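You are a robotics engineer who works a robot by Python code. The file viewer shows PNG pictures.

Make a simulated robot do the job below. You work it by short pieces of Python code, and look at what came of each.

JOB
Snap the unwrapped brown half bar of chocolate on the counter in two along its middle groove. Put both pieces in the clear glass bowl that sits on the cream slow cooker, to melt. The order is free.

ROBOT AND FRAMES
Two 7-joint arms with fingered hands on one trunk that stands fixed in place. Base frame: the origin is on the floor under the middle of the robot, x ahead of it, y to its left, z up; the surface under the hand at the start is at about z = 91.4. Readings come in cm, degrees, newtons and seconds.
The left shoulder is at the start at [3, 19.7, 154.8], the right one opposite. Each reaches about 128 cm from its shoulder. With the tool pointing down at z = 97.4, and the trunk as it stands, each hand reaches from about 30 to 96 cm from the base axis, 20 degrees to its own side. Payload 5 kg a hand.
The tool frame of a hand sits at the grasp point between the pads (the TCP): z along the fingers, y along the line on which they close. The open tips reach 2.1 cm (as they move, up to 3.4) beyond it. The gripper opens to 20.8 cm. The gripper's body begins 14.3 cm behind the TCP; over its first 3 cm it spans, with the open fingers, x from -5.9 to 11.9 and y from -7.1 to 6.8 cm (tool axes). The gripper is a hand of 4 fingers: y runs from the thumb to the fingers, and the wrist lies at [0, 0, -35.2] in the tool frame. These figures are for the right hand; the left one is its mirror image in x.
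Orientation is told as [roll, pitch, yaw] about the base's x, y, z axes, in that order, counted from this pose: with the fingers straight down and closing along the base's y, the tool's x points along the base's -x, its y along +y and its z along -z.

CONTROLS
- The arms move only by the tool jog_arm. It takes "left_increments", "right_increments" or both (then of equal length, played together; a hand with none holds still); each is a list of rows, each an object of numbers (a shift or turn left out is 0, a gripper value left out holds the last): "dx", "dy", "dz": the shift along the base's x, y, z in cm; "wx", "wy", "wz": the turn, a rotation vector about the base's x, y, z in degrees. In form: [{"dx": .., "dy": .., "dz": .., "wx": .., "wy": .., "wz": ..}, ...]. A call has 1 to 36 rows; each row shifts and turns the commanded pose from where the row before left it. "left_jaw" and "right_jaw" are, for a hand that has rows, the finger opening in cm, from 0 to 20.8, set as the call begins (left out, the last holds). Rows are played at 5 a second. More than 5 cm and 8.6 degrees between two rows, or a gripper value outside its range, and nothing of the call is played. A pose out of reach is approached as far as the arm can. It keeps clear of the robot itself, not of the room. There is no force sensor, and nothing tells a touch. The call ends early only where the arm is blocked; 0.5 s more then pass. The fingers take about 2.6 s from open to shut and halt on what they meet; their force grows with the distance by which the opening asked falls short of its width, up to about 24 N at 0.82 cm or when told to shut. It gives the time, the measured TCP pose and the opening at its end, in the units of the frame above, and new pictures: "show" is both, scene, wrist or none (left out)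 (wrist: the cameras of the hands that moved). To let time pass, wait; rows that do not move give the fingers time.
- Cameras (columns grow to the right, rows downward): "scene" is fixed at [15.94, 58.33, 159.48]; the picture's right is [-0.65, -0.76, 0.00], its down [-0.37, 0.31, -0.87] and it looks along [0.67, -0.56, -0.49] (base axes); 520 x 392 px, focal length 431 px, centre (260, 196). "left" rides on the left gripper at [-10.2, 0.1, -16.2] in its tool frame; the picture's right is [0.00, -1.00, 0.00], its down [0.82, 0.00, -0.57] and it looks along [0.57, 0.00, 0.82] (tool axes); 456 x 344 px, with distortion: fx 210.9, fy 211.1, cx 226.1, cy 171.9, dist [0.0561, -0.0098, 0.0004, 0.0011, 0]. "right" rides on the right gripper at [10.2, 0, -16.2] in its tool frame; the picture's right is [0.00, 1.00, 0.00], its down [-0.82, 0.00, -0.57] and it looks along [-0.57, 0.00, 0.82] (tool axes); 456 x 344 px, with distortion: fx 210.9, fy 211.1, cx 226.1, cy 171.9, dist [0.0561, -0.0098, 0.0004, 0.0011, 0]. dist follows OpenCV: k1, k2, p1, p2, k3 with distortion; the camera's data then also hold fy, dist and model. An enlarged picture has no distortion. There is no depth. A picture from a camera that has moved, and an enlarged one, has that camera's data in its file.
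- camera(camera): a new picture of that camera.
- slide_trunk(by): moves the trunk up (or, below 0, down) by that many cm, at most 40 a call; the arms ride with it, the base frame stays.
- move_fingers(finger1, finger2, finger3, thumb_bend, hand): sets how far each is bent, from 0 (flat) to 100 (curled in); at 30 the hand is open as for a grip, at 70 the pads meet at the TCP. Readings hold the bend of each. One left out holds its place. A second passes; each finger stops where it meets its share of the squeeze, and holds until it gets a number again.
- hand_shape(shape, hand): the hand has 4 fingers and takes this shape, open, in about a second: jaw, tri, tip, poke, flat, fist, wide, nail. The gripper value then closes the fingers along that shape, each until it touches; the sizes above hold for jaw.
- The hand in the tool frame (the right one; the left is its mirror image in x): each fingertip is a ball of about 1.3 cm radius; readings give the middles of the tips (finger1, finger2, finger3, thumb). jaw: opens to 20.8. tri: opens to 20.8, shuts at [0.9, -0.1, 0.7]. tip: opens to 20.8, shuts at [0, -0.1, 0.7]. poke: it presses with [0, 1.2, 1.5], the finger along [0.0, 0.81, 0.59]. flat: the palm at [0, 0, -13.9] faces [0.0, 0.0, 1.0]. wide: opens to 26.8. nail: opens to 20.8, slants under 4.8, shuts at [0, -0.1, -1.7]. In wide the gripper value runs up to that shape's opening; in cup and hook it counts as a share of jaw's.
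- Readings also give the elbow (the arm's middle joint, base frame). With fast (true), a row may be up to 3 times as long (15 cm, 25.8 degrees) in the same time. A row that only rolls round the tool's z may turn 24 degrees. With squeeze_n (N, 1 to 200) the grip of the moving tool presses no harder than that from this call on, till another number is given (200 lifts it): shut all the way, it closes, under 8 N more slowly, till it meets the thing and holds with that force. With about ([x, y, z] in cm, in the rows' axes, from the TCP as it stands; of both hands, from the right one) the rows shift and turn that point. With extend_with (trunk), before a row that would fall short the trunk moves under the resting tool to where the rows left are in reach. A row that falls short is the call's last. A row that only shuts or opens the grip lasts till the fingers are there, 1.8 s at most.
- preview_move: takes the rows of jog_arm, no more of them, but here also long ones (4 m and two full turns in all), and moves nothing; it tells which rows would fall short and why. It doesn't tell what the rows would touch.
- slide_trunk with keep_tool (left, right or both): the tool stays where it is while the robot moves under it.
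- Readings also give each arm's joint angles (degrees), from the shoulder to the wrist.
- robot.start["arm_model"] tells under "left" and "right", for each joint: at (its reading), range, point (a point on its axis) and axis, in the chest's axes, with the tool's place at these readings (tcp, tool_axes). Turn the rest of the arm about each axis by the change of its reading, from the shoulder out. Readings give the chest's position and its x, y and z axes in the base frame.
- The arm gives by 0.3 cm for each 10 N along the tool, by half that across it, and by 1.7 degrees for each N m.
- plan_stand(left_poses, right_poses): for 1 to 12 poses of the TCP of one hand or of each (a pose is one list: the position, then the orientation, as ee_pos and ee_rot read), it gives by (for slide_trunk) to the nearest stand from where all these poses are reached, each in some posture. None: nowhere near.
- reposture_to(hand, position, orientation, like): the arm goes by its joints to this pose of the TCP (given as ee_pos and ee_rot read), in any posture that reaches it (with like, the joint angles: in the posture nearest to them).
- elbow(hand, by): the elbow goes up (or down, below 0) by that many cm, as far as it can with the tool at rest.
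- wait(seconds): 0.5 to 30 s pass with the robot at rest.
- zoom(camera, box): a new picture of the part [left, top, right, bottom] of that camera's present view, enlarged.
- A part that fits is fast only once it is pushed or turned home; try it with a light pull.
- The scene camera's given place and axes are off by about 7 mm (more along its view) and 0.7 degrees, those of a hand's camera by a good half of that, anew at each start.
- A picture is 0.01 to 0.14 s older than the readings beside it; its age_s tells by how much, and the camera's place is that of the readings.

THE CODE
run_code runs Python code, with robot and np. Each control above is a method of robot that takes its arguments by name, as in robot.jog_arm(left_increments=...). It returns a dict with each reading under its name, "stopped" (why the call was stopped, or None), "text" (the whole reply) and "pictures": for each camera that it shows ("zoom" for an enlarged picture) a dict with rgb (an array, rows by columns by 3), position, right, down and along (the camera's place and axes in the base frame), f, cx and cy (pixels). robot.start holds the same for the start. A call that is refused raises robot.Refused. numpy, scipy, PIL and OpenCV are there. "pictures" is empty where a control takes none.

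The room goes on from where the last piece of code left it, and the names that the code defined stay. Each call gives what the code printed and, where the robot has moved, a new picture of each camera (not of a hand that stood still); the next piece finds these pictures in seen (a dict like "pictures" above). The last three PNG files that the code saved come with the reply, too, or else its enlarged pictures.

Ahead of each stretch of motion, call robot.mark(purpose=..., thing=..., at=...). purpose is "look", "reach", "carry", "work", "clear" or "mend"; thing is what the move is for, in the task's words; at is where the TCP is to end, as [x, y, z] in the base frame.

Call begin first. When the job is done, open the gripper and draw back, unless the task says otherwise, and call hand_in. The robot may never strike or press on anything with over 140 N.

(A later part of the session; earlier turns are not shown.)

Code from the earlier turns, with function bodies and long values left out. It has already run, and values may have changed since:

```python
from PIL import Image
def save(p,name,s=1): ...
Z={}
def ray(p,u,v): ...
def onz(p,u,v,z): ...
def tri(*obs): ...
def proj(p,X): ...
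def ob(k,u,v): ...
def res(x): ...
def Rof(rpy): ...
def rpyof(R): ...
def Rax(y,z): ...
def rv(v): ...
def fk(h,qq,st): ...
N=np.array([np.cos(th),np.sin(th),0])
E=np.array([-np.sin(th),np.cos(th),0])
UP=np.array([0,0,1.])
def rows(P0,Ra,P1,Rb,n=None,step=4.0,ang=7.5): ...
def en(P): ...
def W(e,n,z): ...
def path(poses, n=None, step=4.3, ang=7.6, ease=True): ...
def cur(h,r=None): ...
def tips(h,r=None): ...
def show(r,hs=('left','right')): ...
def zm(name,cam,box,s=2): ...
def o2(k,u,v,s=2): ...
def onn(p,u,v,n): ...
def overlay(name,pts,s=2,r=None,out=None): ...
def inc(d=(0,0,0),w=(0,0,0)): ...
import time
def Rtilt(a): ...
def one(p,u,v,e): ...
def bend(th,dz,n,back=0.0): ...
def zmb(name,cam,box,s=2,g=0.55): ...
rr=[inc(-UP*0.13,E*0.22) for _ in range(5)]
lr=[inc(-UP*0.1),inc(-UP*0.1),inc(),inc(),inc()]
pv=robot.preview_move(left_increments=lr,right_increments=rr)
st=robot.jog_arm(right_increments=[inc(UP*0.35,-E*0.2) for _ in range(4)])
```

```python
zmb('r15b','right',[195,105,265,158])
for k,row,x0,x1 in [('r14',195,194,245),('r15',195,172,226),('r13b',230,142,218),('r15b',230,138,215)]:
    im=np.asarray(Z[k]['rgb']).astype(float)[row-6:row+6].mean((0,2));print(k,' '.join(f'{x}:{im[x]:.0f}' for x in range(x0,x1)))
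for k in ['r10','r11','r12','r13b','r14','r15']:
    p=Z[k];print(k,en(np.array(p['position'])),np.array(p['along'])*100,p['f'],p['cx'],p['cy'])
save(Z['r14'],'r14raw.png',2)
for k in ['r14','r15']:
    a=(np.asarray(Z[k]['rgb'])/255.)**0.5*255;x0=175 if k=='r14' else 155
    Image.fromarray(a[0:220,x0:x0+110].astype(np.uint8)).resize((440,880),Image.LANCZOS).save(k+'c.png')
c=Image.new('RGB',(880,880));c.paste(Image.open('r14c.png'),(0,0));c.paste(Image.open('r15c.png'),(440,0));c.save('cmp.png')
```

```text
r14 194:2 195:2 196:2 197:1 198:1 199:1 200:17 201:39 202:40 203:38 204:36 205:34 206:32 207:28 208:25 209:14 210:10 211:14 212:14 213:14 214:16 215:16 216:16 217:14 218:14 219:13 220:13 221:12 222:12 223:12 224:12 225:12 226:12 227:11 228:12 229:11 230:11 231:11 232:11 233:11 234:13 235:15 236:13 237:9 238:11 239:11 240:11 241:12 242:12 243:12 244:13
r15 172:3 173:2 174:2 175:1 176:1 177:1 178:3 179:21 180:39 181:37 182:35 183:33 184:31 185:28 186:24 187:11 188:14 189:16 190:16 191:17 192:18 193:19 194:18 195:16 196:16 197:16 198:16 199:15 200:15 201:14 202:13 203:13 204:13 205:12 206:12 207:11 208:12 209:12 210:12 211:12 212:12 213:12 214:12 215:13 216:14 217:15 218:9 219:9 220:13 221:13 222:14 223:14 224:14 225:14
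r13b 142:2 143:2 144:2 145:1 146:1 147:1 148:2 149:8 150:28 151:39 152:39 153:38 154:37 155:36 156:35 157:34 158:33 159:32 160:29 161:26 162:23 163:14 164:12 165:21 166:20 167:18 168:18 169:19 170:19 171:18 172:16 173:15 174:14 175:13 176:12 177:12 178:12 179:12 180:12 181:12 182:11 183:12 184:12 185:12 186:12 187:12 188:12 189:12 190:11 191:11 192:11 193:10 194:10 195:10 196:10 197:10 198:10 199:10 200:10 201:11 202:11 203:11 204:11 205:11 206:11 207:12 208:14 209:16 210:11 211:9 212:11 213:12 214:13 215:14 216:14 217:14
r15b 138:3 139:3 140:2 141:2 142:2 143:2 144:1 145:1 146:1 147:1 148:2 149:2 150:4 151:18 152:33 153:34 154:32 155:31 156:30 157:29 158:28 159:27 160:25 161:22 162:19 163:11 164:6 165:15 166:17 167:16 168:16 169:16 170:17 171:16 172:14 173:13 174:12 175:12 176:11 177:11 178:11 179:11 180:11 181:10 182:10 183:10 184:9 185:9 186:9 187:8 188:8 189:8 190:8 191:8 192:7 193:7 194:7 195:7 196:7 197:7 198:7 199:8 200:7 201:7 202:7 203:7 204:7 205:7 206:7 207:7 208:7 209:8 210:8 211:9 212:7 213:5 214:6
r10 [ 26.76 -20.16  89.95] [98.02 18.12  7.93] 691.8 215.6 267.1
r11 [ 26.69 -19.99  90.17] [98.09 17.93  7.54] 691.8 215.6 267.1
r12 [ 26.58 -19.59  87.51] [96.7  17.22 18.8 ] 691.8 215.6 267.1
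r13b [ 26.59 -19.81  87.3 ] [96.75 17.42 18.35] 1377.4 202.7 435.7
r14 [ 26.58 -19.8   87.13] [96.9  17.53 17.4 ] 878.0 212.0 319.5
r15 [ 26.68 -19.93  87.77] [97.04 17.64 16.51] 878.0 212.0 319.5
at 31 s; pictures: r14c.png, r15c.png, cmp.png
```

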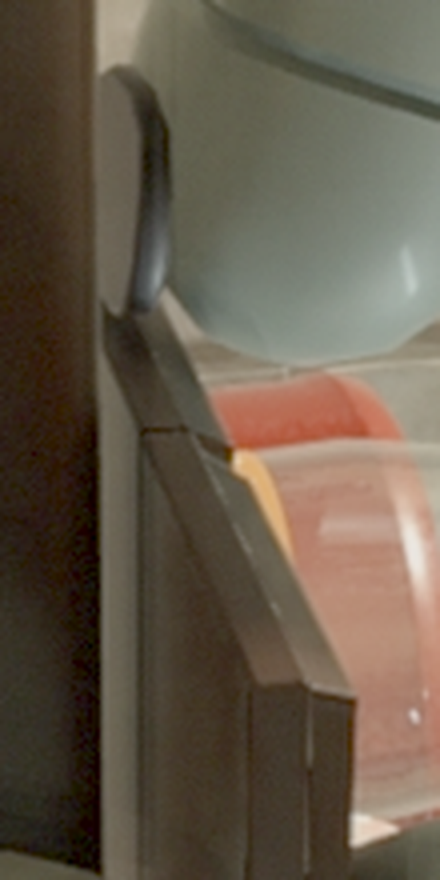

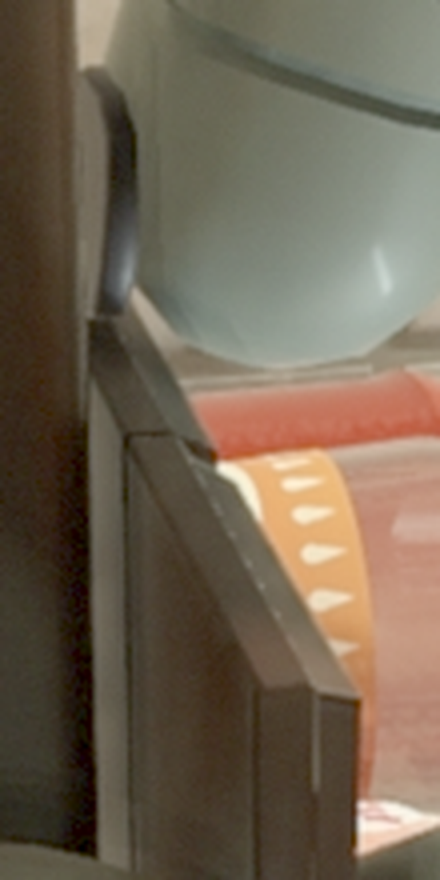

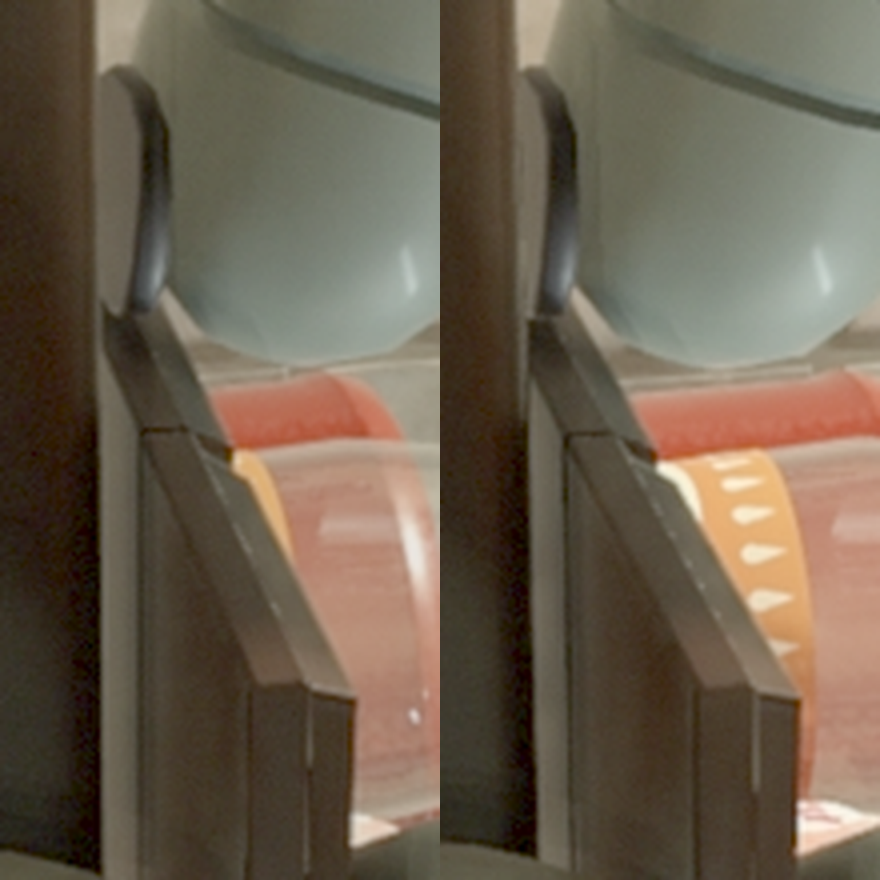

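```python
robot.mark(purpose='mend',thing='half bar of chocolate',at=[float(x) for x in W(16.5,-4.55,91.5)])
lr=[inc(UP*0.35),inc(UP*0.4),inc(),inc(-N*0.3),inc(-N*0.35),inc(-N*0.3),inc(-UP*0.4),inc(-UP*0.45)]
rr=[inc(UP*0.3),inc(UP*0.3),inc(),inc(-N*0.2),inc(-N*0.2),inc(-N*0.17),inc(),inc()]
pv=robot.preview_move(left_increments=lr,right_increments=rr);print(pv['text'])
if 'every row is in reach' in pv['text']:
    st=robot.jog_arm(left_increments=lr,right_increments=rr,right_jaw=1.6)
    show(st);print([en(t) for t in tips('left')],[en(t) for t in tips('right')],st['chest position'],st['chest axes'])
    time.sleep(0.4)
    zmb('r16','right',[175,95,285,178]);zmb('l16','left',[175,135,275,220]);zm('s16','scene',[225,280,365,385])
```

```text
every row is in reach
left fingertips at the last pose, as now bent (base frame): [[52.6, 30.2, 92.3], [59.1, 18.6, 92.1], [48.1, 24.2, 91.3], [64.3, 13.5, 92.3]]
right fingertips at the last pose, as now bent (base frame): [[54.2, 13.8, 104.0], [58.7, 13.1, 93.6], [59.5, 8.6, 104.0], [58.5, 12.9, 90.9]]
t 33.0 stopped None
left [61.68, 16.13, 91.01] [16.51  0.5  91.01] [0.2, -0.1, 45.6] w 18.83 bend [0.0, 66.0, 4.0, 51.0] 
  tips [[-3.69, 16.28, -2.0], [0.03, 3.7, -1.8], [3.69, 15.59, -1.15], [0.01, -3.63, -2.06]] 
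  q [-10.7, 70.0, -20.4, 101.6, -5.9, 10.8, 144.8] elbow [48.99, 17.17, 169.12]
right [58.19, 12.56, 91.8] [16.49 -4.49 91.8 ] [101.9, -0.1, -44.4] w 1.8 bend [0.0, 67.0, 0.0, 66.0] 
  tips [[3.71, 16.42, -1.94], [-0.05, 2.07, 0.81], [-3.69, 16.33, -1.89], [-0.03, -2.36, 0.39]] 
  q [29.9, 115.6, 1.0, 78.0, -76.7, -89.7, -27.5] elbow [38.91, -30.67, 124.71]
[array([32.79,  4.16, 93.07]), array([20.2 ,  0.47, 92.82]), array([32.09, -3.21, 92.21]), array([12.87,  0.5 , 93.06])] [array([ 20.22,  -9.78, 107.46]), array([16.45, -4.12, 93.99]), array([ 12.82,  -9.7 , 107.4 ]), array([16.46, -3.62, 89.57])] [0.53, -0.08, 154.66] [[1.0, 0.0, -0.0031], [0.0, 1.0, 0.0002], [0.0031, -0.0002, 1.0]]
at 34 s; pictures: scene, right, left, r16.png, l16.png, s16.png
```

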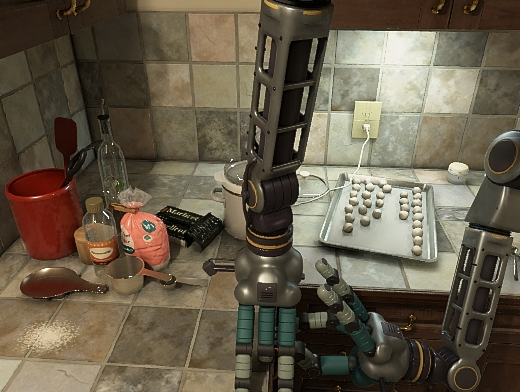

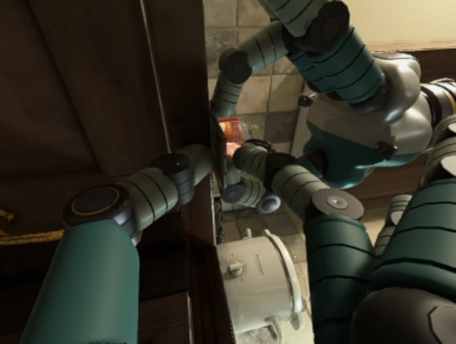

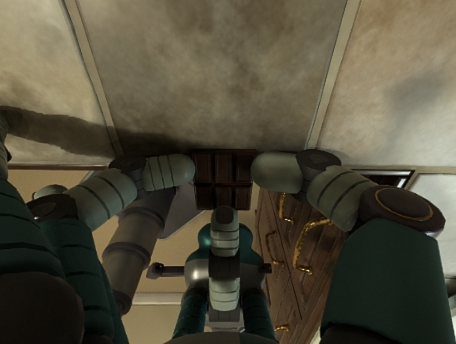

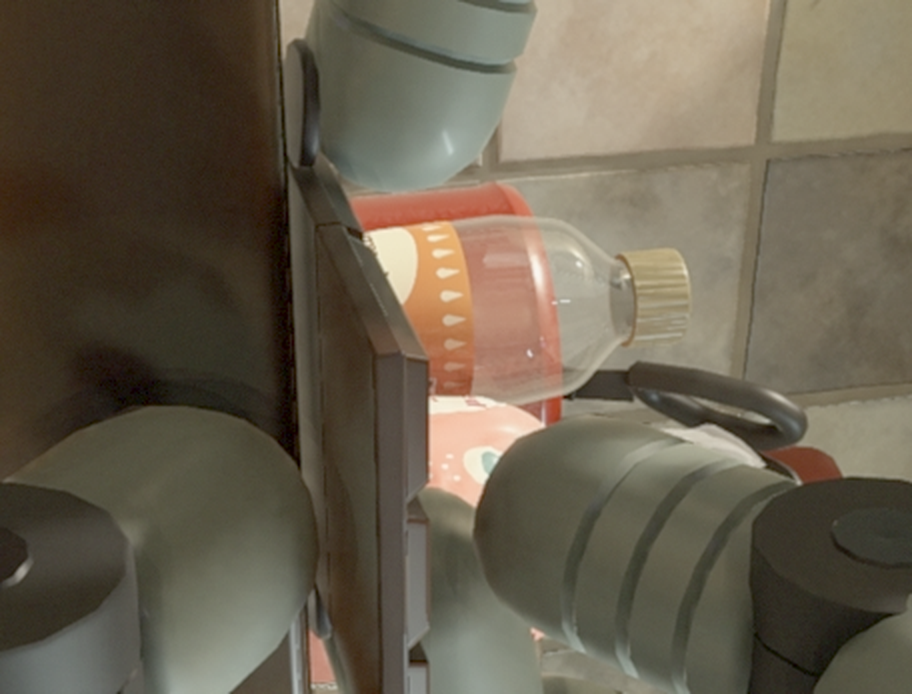

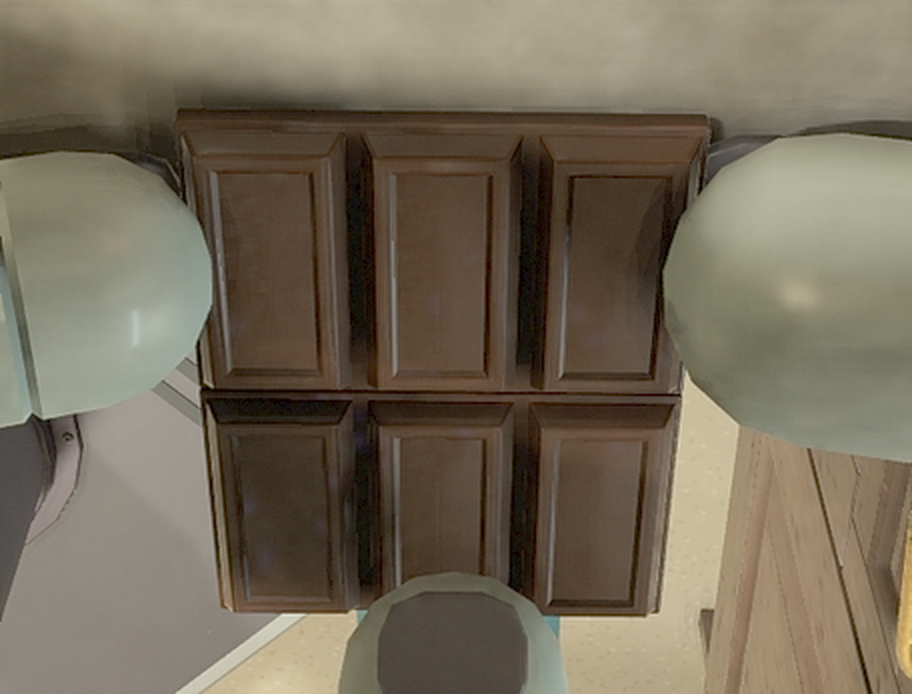

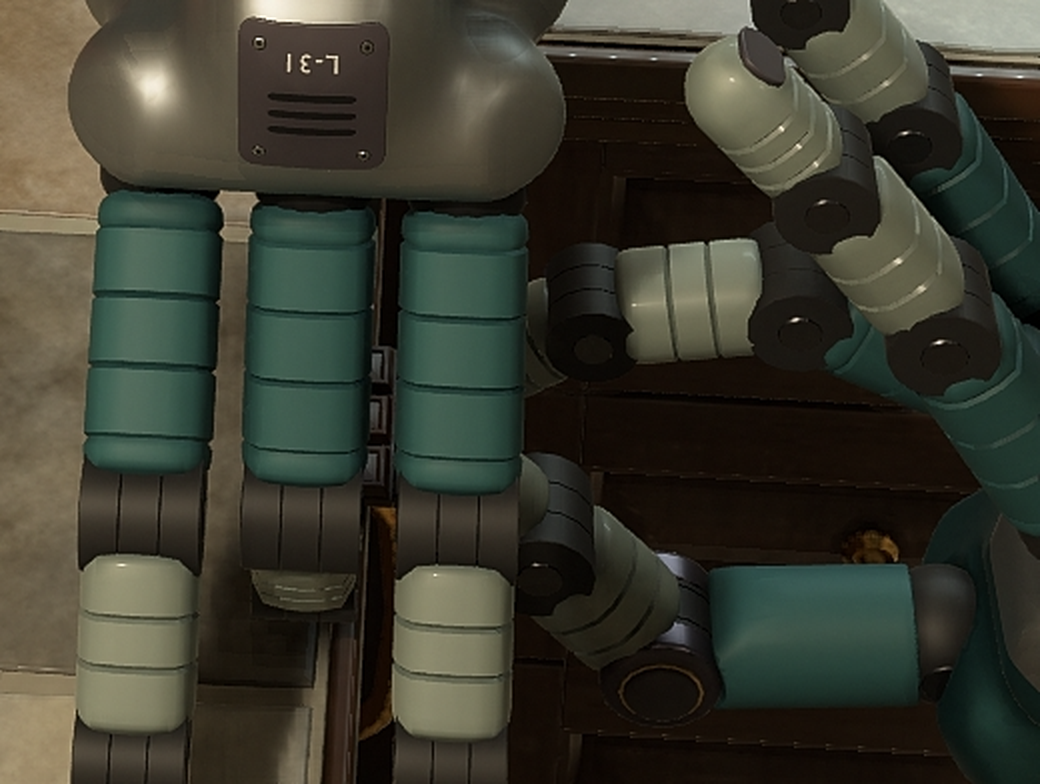

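```python
robot.mark(purpose='reach',thing='half bar of chocolate',at=[float(x) for x in st['right_ee_pos']])
st=robot.move_fingers(finger2=73,thumb_bend=70,hand='right')
show(st);print([en(t) for t in tips('left')],[en(t) for t in tips('right')],st['chest position'],st['chest axes'])
time.sleep(0.4)
zmb('r17','right',[175,95,285,178]);zmb('l17','left',[175,135,275,220])
```

```text
t 35.0 stopped None
left [61.66, 16.15, 90.97] [16.54  0.5  90.97] [0.3, 0.0, 45.7] w 18.82 bend [0.0, 66.0, 5.0, 51.0] 
  tips [[-3.69, 16.28, -2.0], [-0.02, 3.69, -1.88], [3.69, 15.58, -1.13], [0.01, -3.63, -2.06]] 
  q [-10.7, 70.0, -20.5, 101.6, -5.9, 10.8, 144.8] elbow [48.99, 17.17, 169.12]
right [58.15, 12.57, 91.69] [16.53 -4.51 91.69] [101.6, 0.1, -44.3] w 17.03 bend [0.0, 70.0, 0.0, 70.0] 
  tips [[3.71, 16.42, -1.94], [0.02, 1.24, 0.56], [-3.69, 16.33, -1.89], [0.08, -1.65, 0.74]] 
  q [29.9, 115.5, 0.9, 78.1, -76.6, -89.6, -27.6] elbow [38.91, -30.67, 124.71]
[array([32.82,  4.14, 93.06]), array([20.22,  0.51, 92.87]), array([32.1 , -3.24, 92.18]), array([12.89,  0.51, 93.01])] [array([ 20.19,  -9.72, 107.39]), array([16.55, -4.21, 93.02]), array([ 12.79,  -9.63, 107.3 ]), array([16.62, -3.45, 90.22])] [0.58, -0.07, 154.65] [[1.0, 0.0, -0.0034], [0.0, 1.0, 0.0001], [0.0034, -0.0001, 1.0]]
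at 35 s; pictures: scene, right, r17.png, l17.png
```

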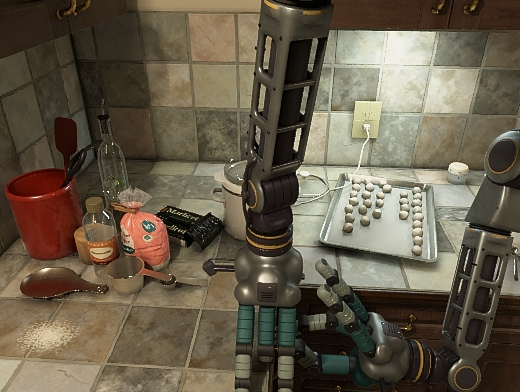

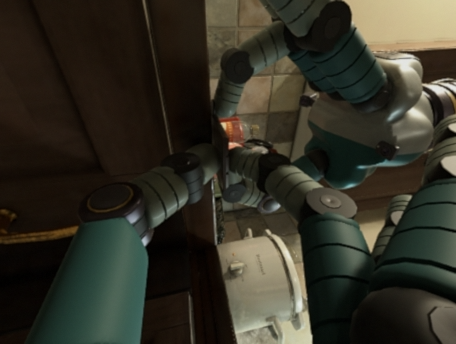

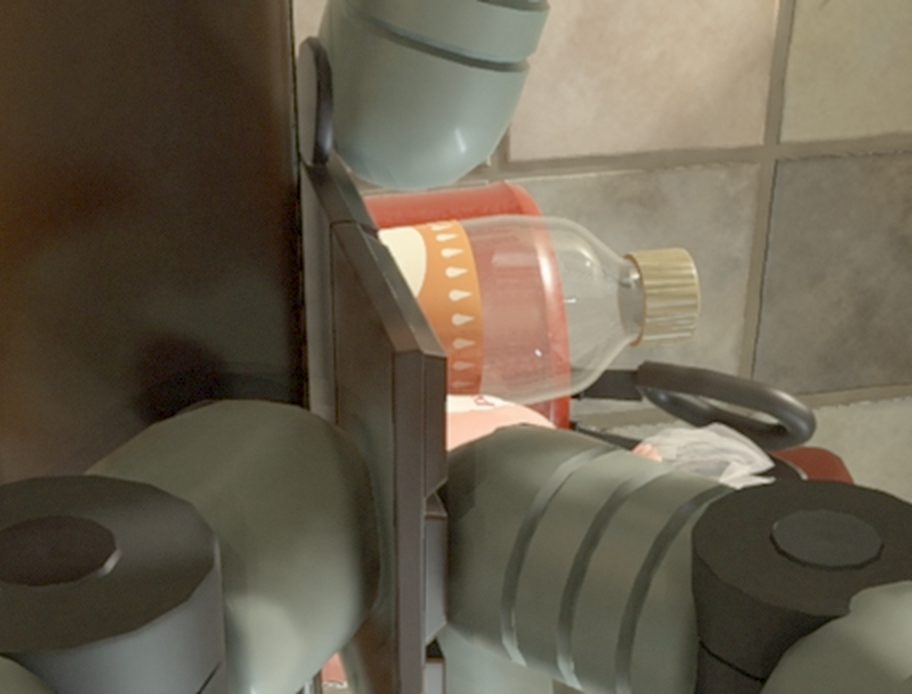

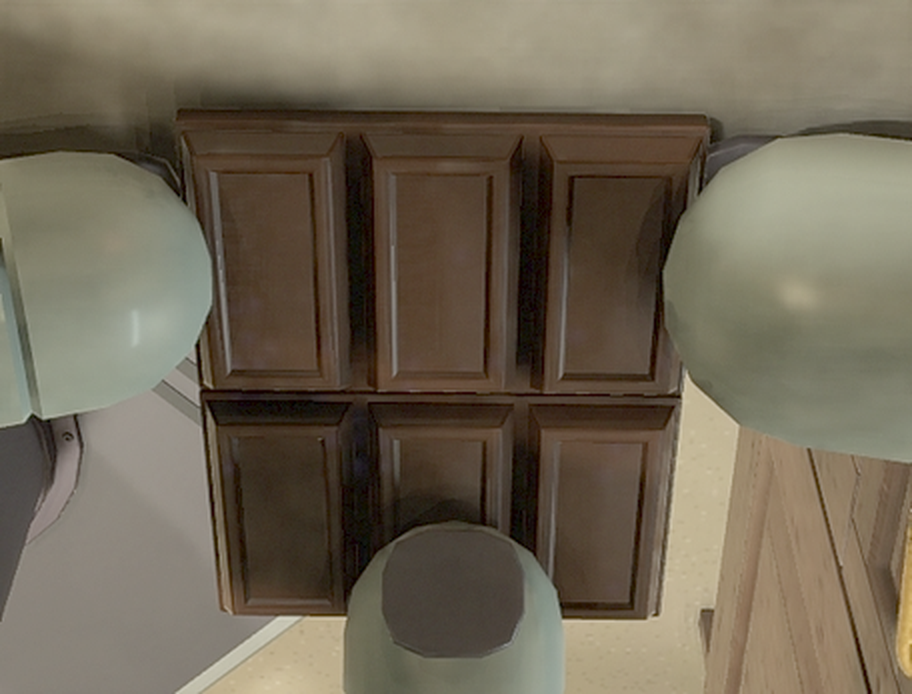

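```python
robot.mark(purpose='work',thing='half bar of chocolate',at=[float(x) for x in W(16.5,-4.5,90.3)])
rr=[inc(-UP*0.2,E*0.15) for _ in range(6)]
lr=[inc(-UP*0.1) for _ in range(6)]
pv=robot.preview_move(left_increments=lr,right_increments=rr);print(pv['text'])
if 'every row is in reach' in pv['text']:
    st=robot.jog_arm(left_increments=lr,right_increments=rr)
    show(st);print([en(t) for t in tips('left')],[en(t) for t in tips('right')],st['chest position'],st['chest axes'])
    time.sleep(0.4)
    zmb('r18','right',[175,95,285,178]);zmb('l18','left',[175,135,275,220])
```

```text
every row is in reach
left fingertips at the last pose, as now bent (base frame): [[52.6, 30.2, 91.7], [59.0, 18.7, 91.6], [48.0, 24.3, 90.8], [64.2, 13.6, 91.7]]
right fingertips at the last pose, as now bent (base frame): [[52.1, 11.6, 106.3], [58.5, 12.9, 91.9], [57.3, 6.4, 106.3], [58.9, 13.3, 89.1]]
t 36.7 stopped None
left [61.66, 15.94, 90.67] [16.39  0.36 90.67] [0.3, -0.1, 45.7] w 18.74 bend [0.0, 66.0, 3.0, 51.0] 
  tips [[-3.69, 16.28, -2.0], [-0.03, 3.81, -1.99], [3.6, 15.81, -1.36], [0.0, -3.57, -2.24]] 
  q [-10.6, 70.5, -20.5, 101.1, -5.8, 10.9, 144.7] elbow [48.9, 17.45, 168.76]
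right [58.07, 12.53, 91.09] [16.56 -4.59 91.09] [101.6, 0.1, -44.3] w 17.2 bend [0.0, 68.0, 0.0, 70.0] 
  tips [[3.71, 16.42, -1.94], [0.01, 1.94, 0.65], [-3.69, 16.33, -1.89], [0.0, -1.82, 0.73]] 
  q [30.0, 116.3, 0.7, 76.7, -76.6, -89.4, -26.7] elbow [38.66, -30.33, 124.24]
[array([32.67,  3.98, 92.76]), array([20.19,  0.37, 92.68]), array([32.18, -3.3 , 92.11]), array([12.81,  0.36, 92.89])] [array([ 20.22,  -9.81, 106.79]), array([16.57, -4.35, 93.12]), array([ 12.82,  -9.72, 106.7 ]), array([16.57, -3.51, 89.45])] [0.33, 0.01, 154.71] [[1.0, 0.0, -0.0021], [0.0, 1.0, 0.0004], [0.0021, -0.0004, 1.0]]
at 37 s; pictures: scene, right, r18.png, l18.png
```

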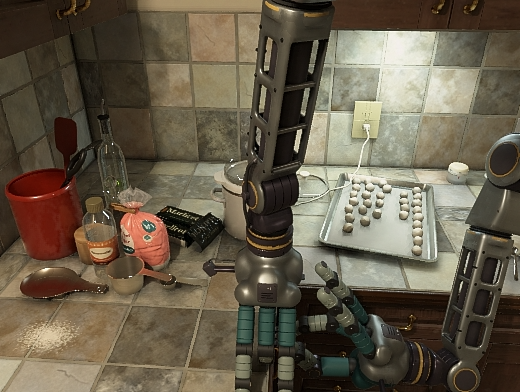

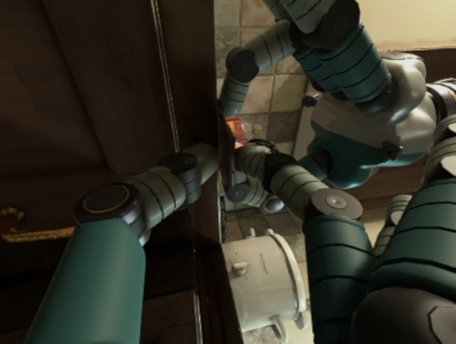

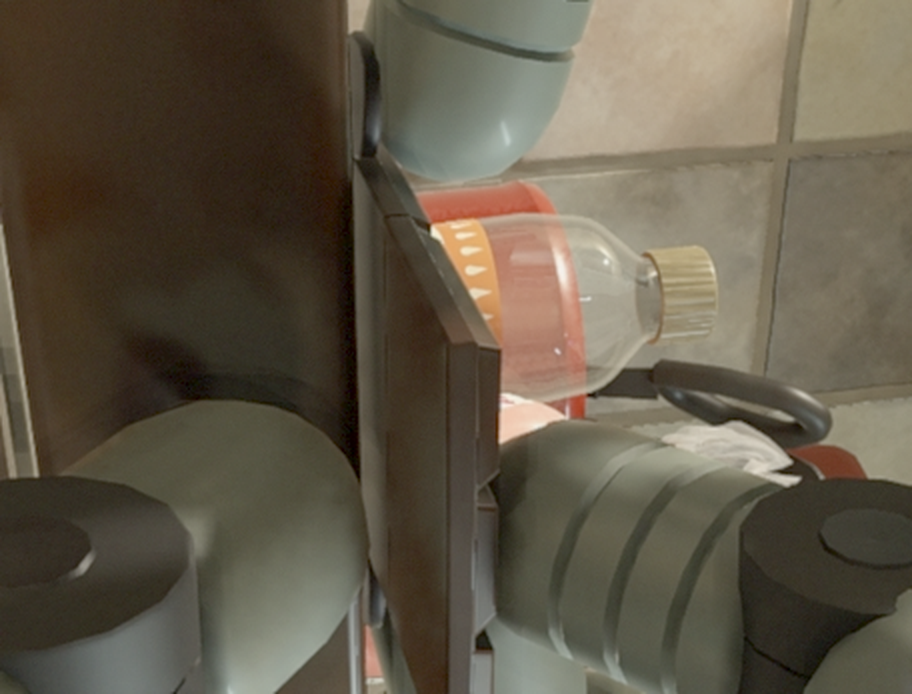

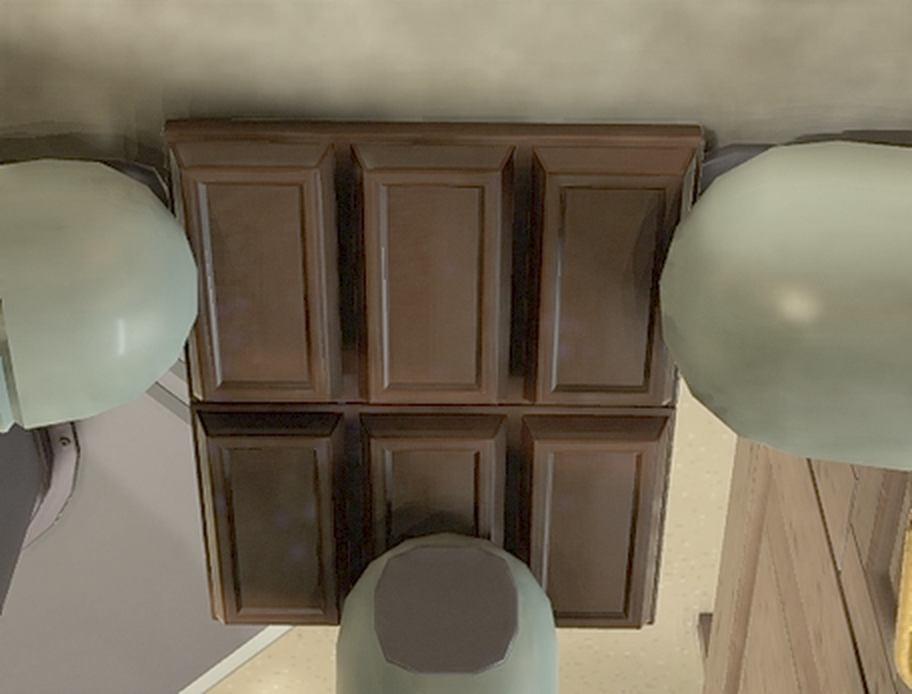

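```python
st=robot.move_fingers(thumb_bend=72.5,hand='right')
print(st['right_bend'],st['right_fingertips'],[en(t) for t in tips('right')[[1,3]]],st['right_ee_pos'],st['chest axes'])
time.sleep(0.3);zmb('r19a','right',[175,95,285,178])
rr=[inc(-UP*0.14,E*0.1) for _ in range(4)]
pv=robot.preview_move(right_increments=rr);print(pv['text'])
if 'every row is in reach' in pv['text']:
    st=robot.jog_arm(right_increments=rr,squeeze_n=200)
    show(st);print([en(t) for t in tips('left')],[en(t) for t in tips('right')],st['chest position'],st['chest axes'])
    time.sleep(0.4)
    zmb('r19','right',[175,95,285,178]);zmb('l19','left',[175,135,275,220])
```

```text
[0.0, 68.0, 0.0, 71.0] [[3.71, 16.42, -1.94], [0.0, 1.97, 0.76], [-3.69, 16.33, -1.89], [-0.03, -0.96, 0.15]] [array([16.58, -4.1 , 92.82]), array([16.56, -4.11, 89.83])] [58.15, 12.65, 90.74] [[1.0, 0.0, -0.0022], [0.0, 1.0, 0.0004], [0.0022, -0.0004, 1.0]]
every row is in reach
right fingertips at the last pose, as now bent (base frame): [[52.1, 11.7, 105.8], [58.5, 12.9, 92.1], [57.4, 6.5, 105.8], [58.5, 12.9, 89.1]]
t 39.1 stopped None
left [61.67, 15.93, 90.67] [16.37  0.36 90.67] [0.2, -0.1, 45.7] w 18.74 bend [0.0, 66.0, 4.0, 51.0] 
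  tips [[-3.69, 16.28, -2.0], [-0.03, 3.81, -1.99], [3.69, 15.69, -1.26], [0.0, -3.57, -2.24]] 
  q [-10.5, 70.5, -20.4, 101.1, -5.8, 10.8, 144.7] elbow [48.79, 17.27, 168.7]
right [57.98, 12.4, 90.37] [16.53 -4.75 90.37] [101.3, 0.0, -44.3] w 16.36 bend [0.0, 66.0, 0.0, 72.0] 
  tips [[3.71, 16.42, -1.94], [-0.01, 2.48, 0.93], [-3.69, 16.33, -1.89], [-0.01, -1.03, 0.33]] 
  q [30.1, 116.7, 0.6, 76.0, -76.5, -89.2, -26.4] elbow [38.43, -30.0, 124.25]
[array([32.66,  3.98, 92.73]), array([20.18,  0.37, 92.67]), array([32.05, -3.39, 91.98]), array([12.8 ,  0.36, 92.9 ])] [array([ 20.22,  -9.88, 106.09]), array([16.52, -4.32, 92.98]), array([ 12.82,  -9.79, 106.01]), array([16.52, -4.22, 89.42])] [0.28, -0.01, 154.71] [[1.0, 0.0, -0.0018], [0.0, 1.0, 0.0006], [0.0018, -0.0006, 1.0]]
at 39 s; pictures: scene, right, r19a.png, r19.png, l19.png
```

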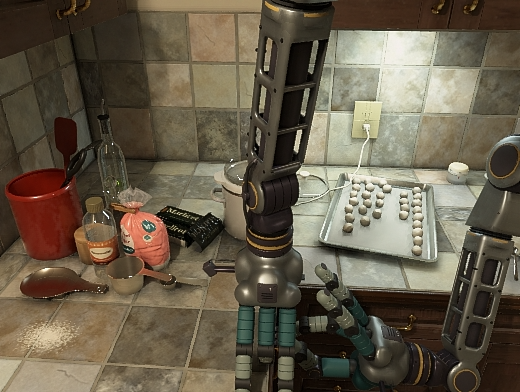

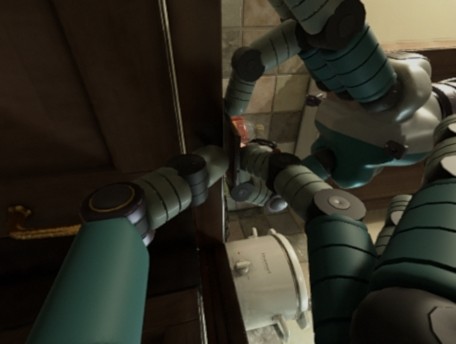

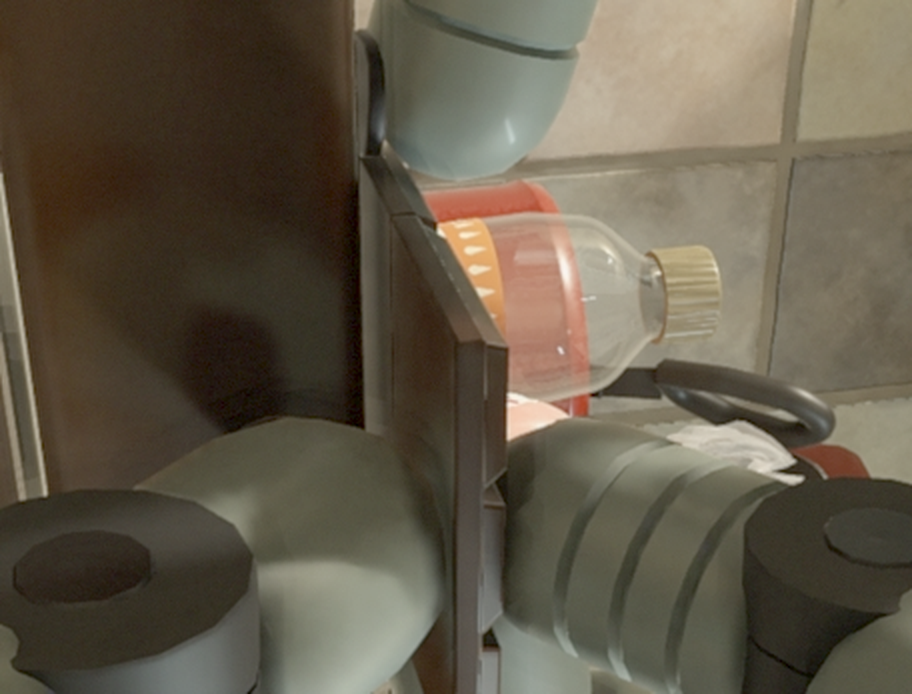

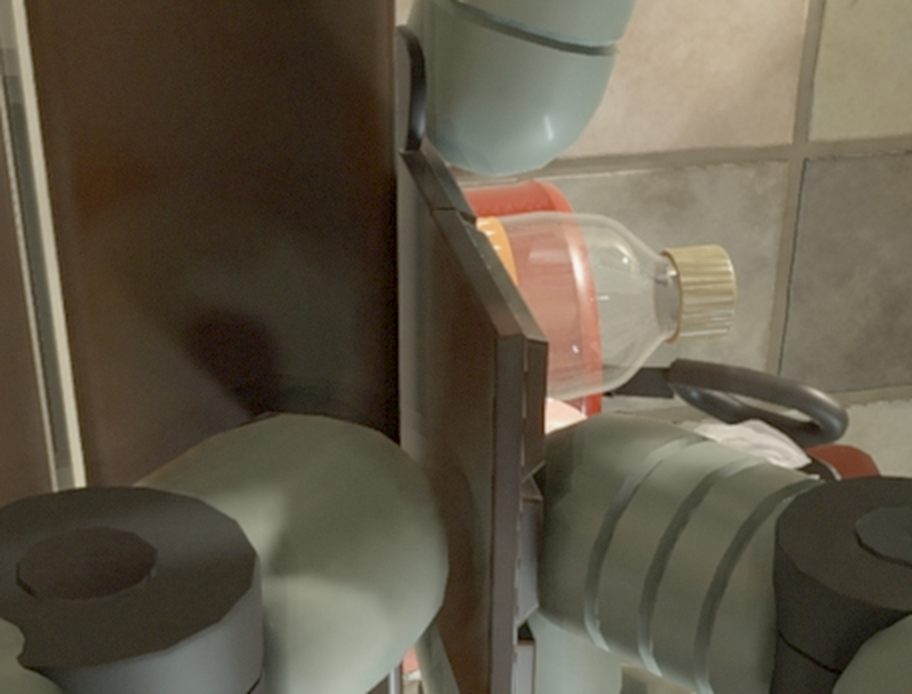

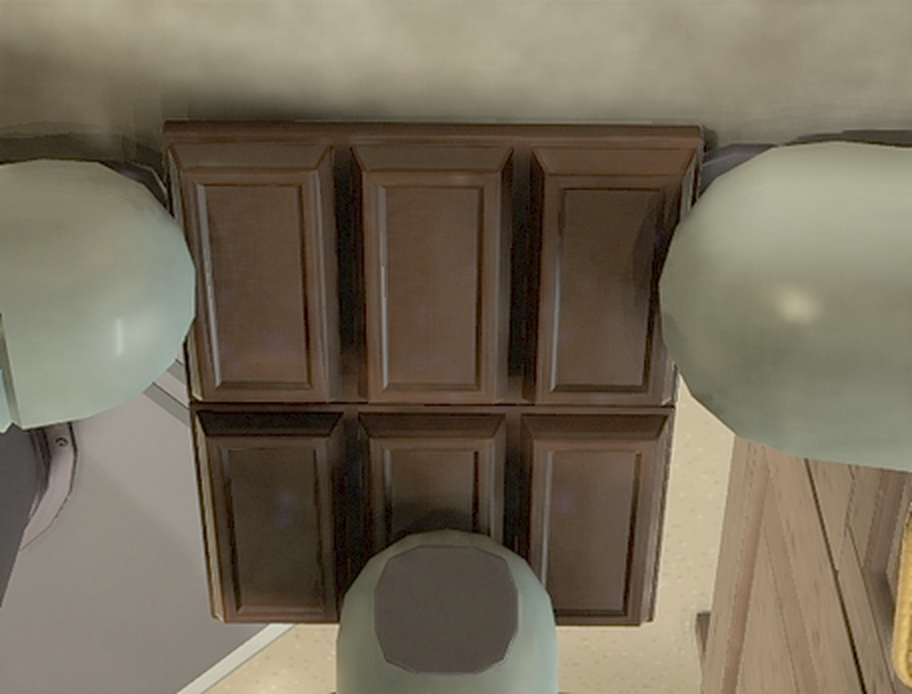

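```python
robot.mark(purpose='mend',thing='half bar of chocolate',at=[float(x) for x in W(16.5,-4.55,91.85)])
st=robot.jog_arm(right_increments=[inc(UP*0.4,-E*0.3),inc(UP*0.55,-E*0.3),inc(UP*0.55,-E*0.3),inc(UP*0.35,-E*0.3)],right_jaw=2.2)
show(st);print(st['chest position'],st['chest axes'])
time.sleep(0.3);zmb('r20','right',[175,95,285,178]);zmb('l20','left',[175,135,275,220])
P0,Ra=cur('right')
print(robot.plan_stand(right_poses=[list(map(float,np.r_[W(16.5,-4.4,88.8),rpyof(Rtilt(a))])) for a in (20,30)])['text'])
```

```text
t 40.3 stopped None
left [61.68, 15.93, 90.64] [16.37  0.36 90.64] [0.0, -0.2, 45.8] w 18.74 bend [0.0, 66.0, 4.0, 51.0] 
  tips [[-3.69, 16.28, -2.0], [-0.03, 3.81, -1.99], [3.69, 15.69, -1.26], [0.0, -3.57, -2.24]] 
  q [-10.5, 70.4, -20.4, 101.3, -5.8, 10.6, 144.6] elbow [48.66, 17.65, 168.65]
right [58.21, 12.52, 91.84] [16.45 -4.5  91.84] [101.8, 0.1, -44.5] w 2.18 bend [0.0, 66.0, 0.0, 66.0] 
  tips [[3.71, 16.42, -1.94], [-0.03, 2.44, 0.85], [-3.69, 16.33, -1.89], [0.0, -2.71, 0.6]] 
  q [29.9, 115.4, 1.0, 78.4, -76.5, -89.6, -27.5] elbow [38.89, -30.25, 124.6]
[0.39, -0.18, 154.62] [[1.0, 0.0, -0.0026], [0.0, 1.0, 0.0002], [0.0026, -0.0002, 1.0]]
by: -20.0
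at 40 s; pictures: scene, right, r20.png, l20.png
```

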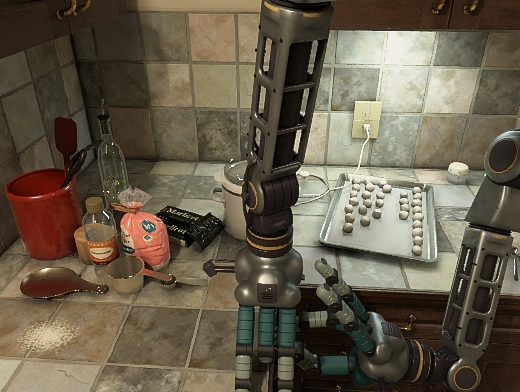

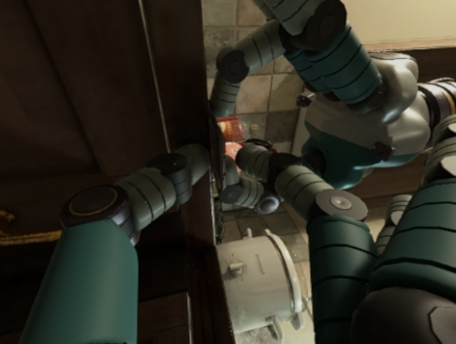

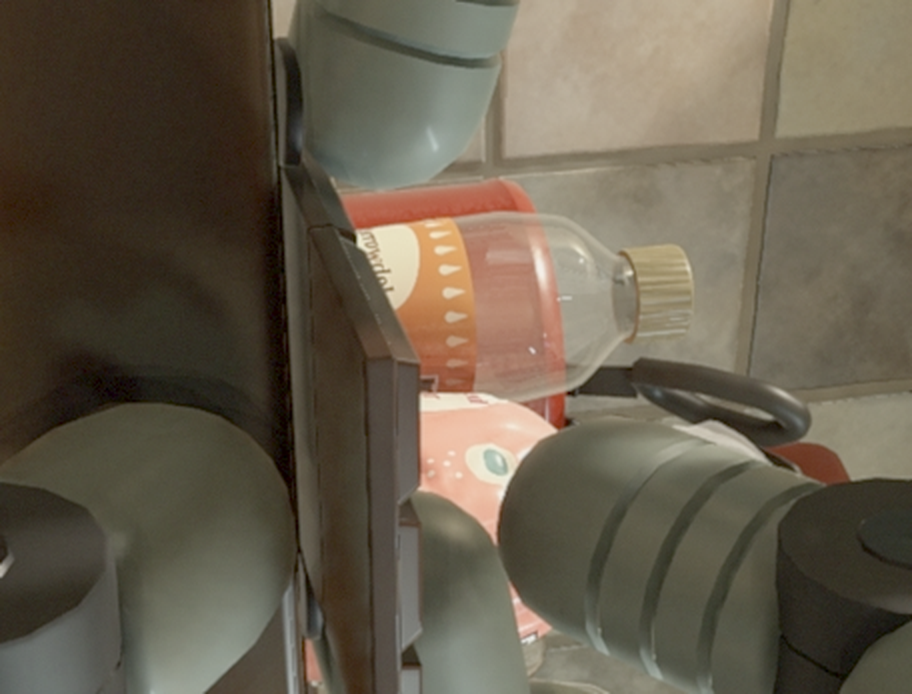

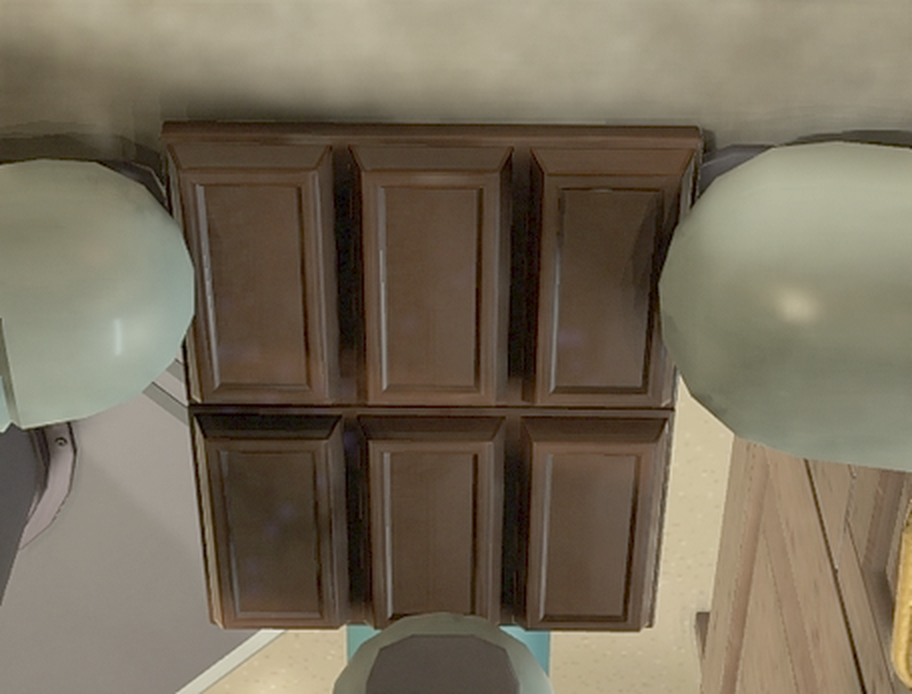

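```python
st=robot.slide_trunk(by=-12,keep_tool='both')
show(st);print(st['chest position'],st['chest axes']);print([en(t) for t in tips('left')],[en(t) for t in tips('right')])
time.sleep(0.3);zmb('r21','right',[175,95,285,178]);zmb('l21','left',[175,135,275,220])
```

```text
t 42.7 stopped None
left [61.68, 15.92, 90.63] [16.36  0.35 90.63] [-0.1, -0.2, 45.8] w 18.75 bend [0.0, 66.0, 4.0, 51.0] 
  tips [[-3.66, 16.35, -1.97], [-0.03, 3.81, -1.99], [3.69, 15.69, -1.26], [0.0, -3.57, -2.24]] 
  q [-14.9, 57.4, -21.2, 108.6, -8.4, 16.8, 146.7] elbow [44.31, 18.29, 167.14]
right [58.24, 12.53, 91.88] [16.44 -4.47 91.88] [101.8, 0.1, -44.5] w 2.18 bend [0.0, 66.0, 0.0, 66.0] 
  tips [[3.71, 16.42, -1.94], [-0.03, 2.44, 0.85], [-3.69, 16.33, -1.89], [0.0, -2.71, 0.6]] 
  q [27.9, 102.6, 3.9, 99.5, -74.1, -89.6, -36.2] elbow [43.81, -34.71, 122.07]
[0.35, -0.04, 142.58] [[1.0, 0.0001, -0.0027], [-0.0001, 1.0, 0.0003], [0.0027, -0.0003, 1.0]]
[array([32.73,  3.92, 92.58]), array([20.17,  0.36, 92.61]), array([32.03, -3.42, 91.85]), array([12.79,  0.37, 92.88])] [array([ 20.12,  -9.73, 107.56]), array([16.4 , -4.14, 94.44]), array([ 12.72,  -9.66, 107.47]), array([16.44, -3.33, 89.35])]
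at 43 s; pictures: scene, r21.png, l21.png
```

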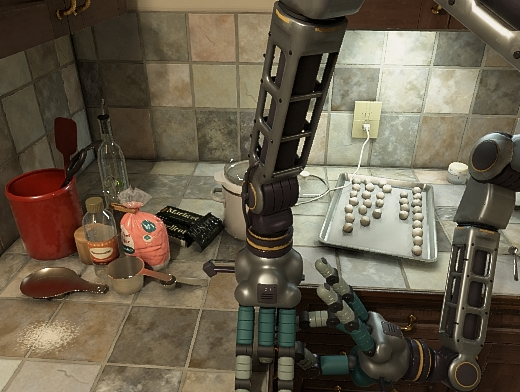

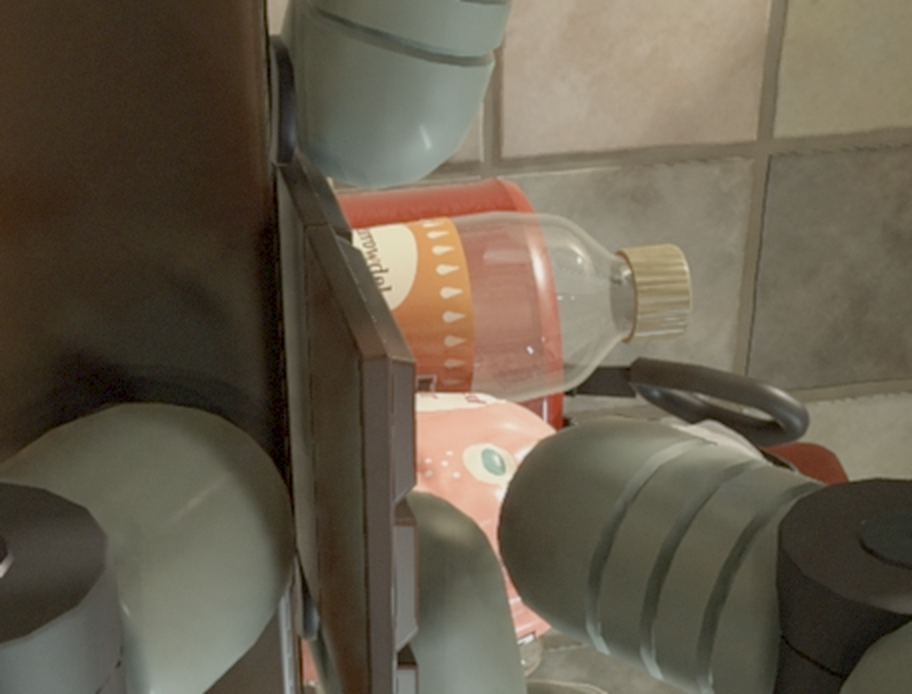

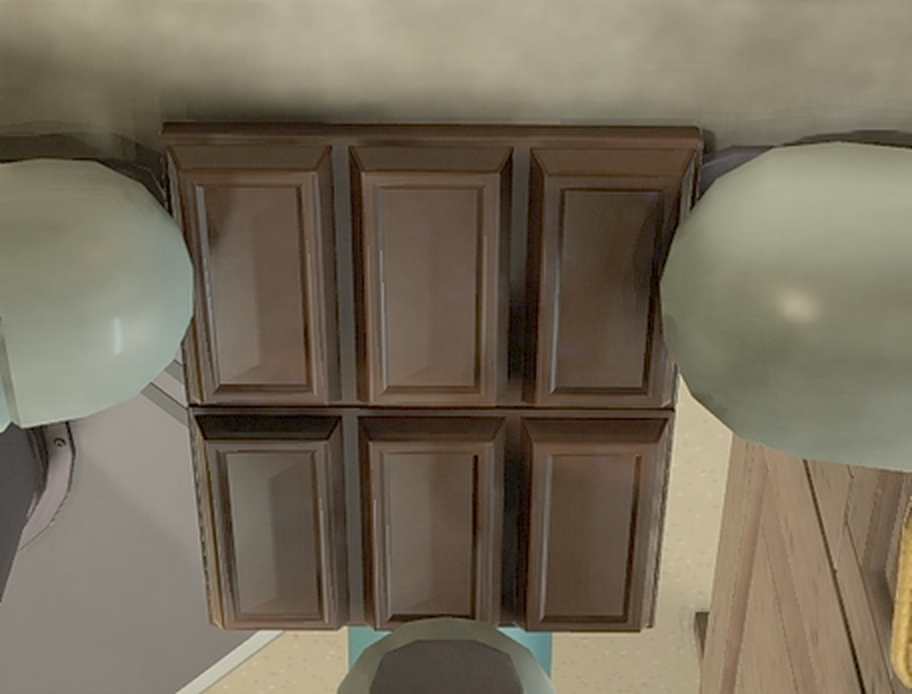

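```python
robot.mark(purpose='reach',thing='half bar of chocolate',at=[float(x) for x in W(16.5,-4.67,91.8)])
st=robot.jog_arm(right_increments=[inc(-N*0.1+E*0.03-UP*0.03,-E*1.1),inc(-N*0.1+E*0.03-UP*0.03,-E*1.1),inc(),inc()],right_jaw=0)
show(st);print(st['chest position'],st['chest axes']);print([en(t) for t in tips('left')],[en(t) for t in tips('right')])
time.sleep(0.3);zmb('r22','right',[175,95,285,178]);zmb('l22','left',[175,135,275,220])
```

```text
t 43.9 stopped None
left [61.68, 15.92, 90.62] [16.36  0.35 90.62] [-0.1, -0.1, 45.8] w 18.75 bend [0.0, 66.0, 4.0, 51.0] 
  tips [[-3.66, 16.35, -1.97], [-0.03, 3.81, -1.99], [3.69, 15.69, -1.26], [0.0, -3.57, -2.24]] 
  q [-14.9, 57.4, -21.2, 108.6, -8.4, 16.9, 146.7] elbow [44.31, 18.29, 167.14]
right [58.1, 12.48, 91.77] [16.5  -4.61 91.77] [104.0, -0.1, -44.4] w 0.24 bend [2.0, 70.0, 2.0, 69.0] 
  tips [[3.71, 16.17, -1.69], [-0.03, 1.12, 0.84], [-3.64, 16.14, -1.74], [0.02, -1.94, 0.64]] 
  q [28.2, 104.1, 3.8, 97.1, -75.9, -91.1, -35.6] elbow [43.02, -33.95, 120.69]
[0.35, -0.04, 142.58] [[1.0, 0.0, -0.0027], [0.0, 1.0, 0.0002], [0.0027, -0.0002, 1.0]]
[array([32.73,  3.93, 92.57]), array([20.17,  0.36, 92.6 ]), array([32.03, -3.42, 91.85]), array([12.79,  0.37, 92.87])] [array([ 20.23, -10.17, 107.04]), array([16.48, -4.06, 93.06]), array([ 12.88, -10.19, 107.02]), array([16.52, -3.52, 90.04])]
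at 44 s; pictures: scene, right, r22.png, l22.png
```

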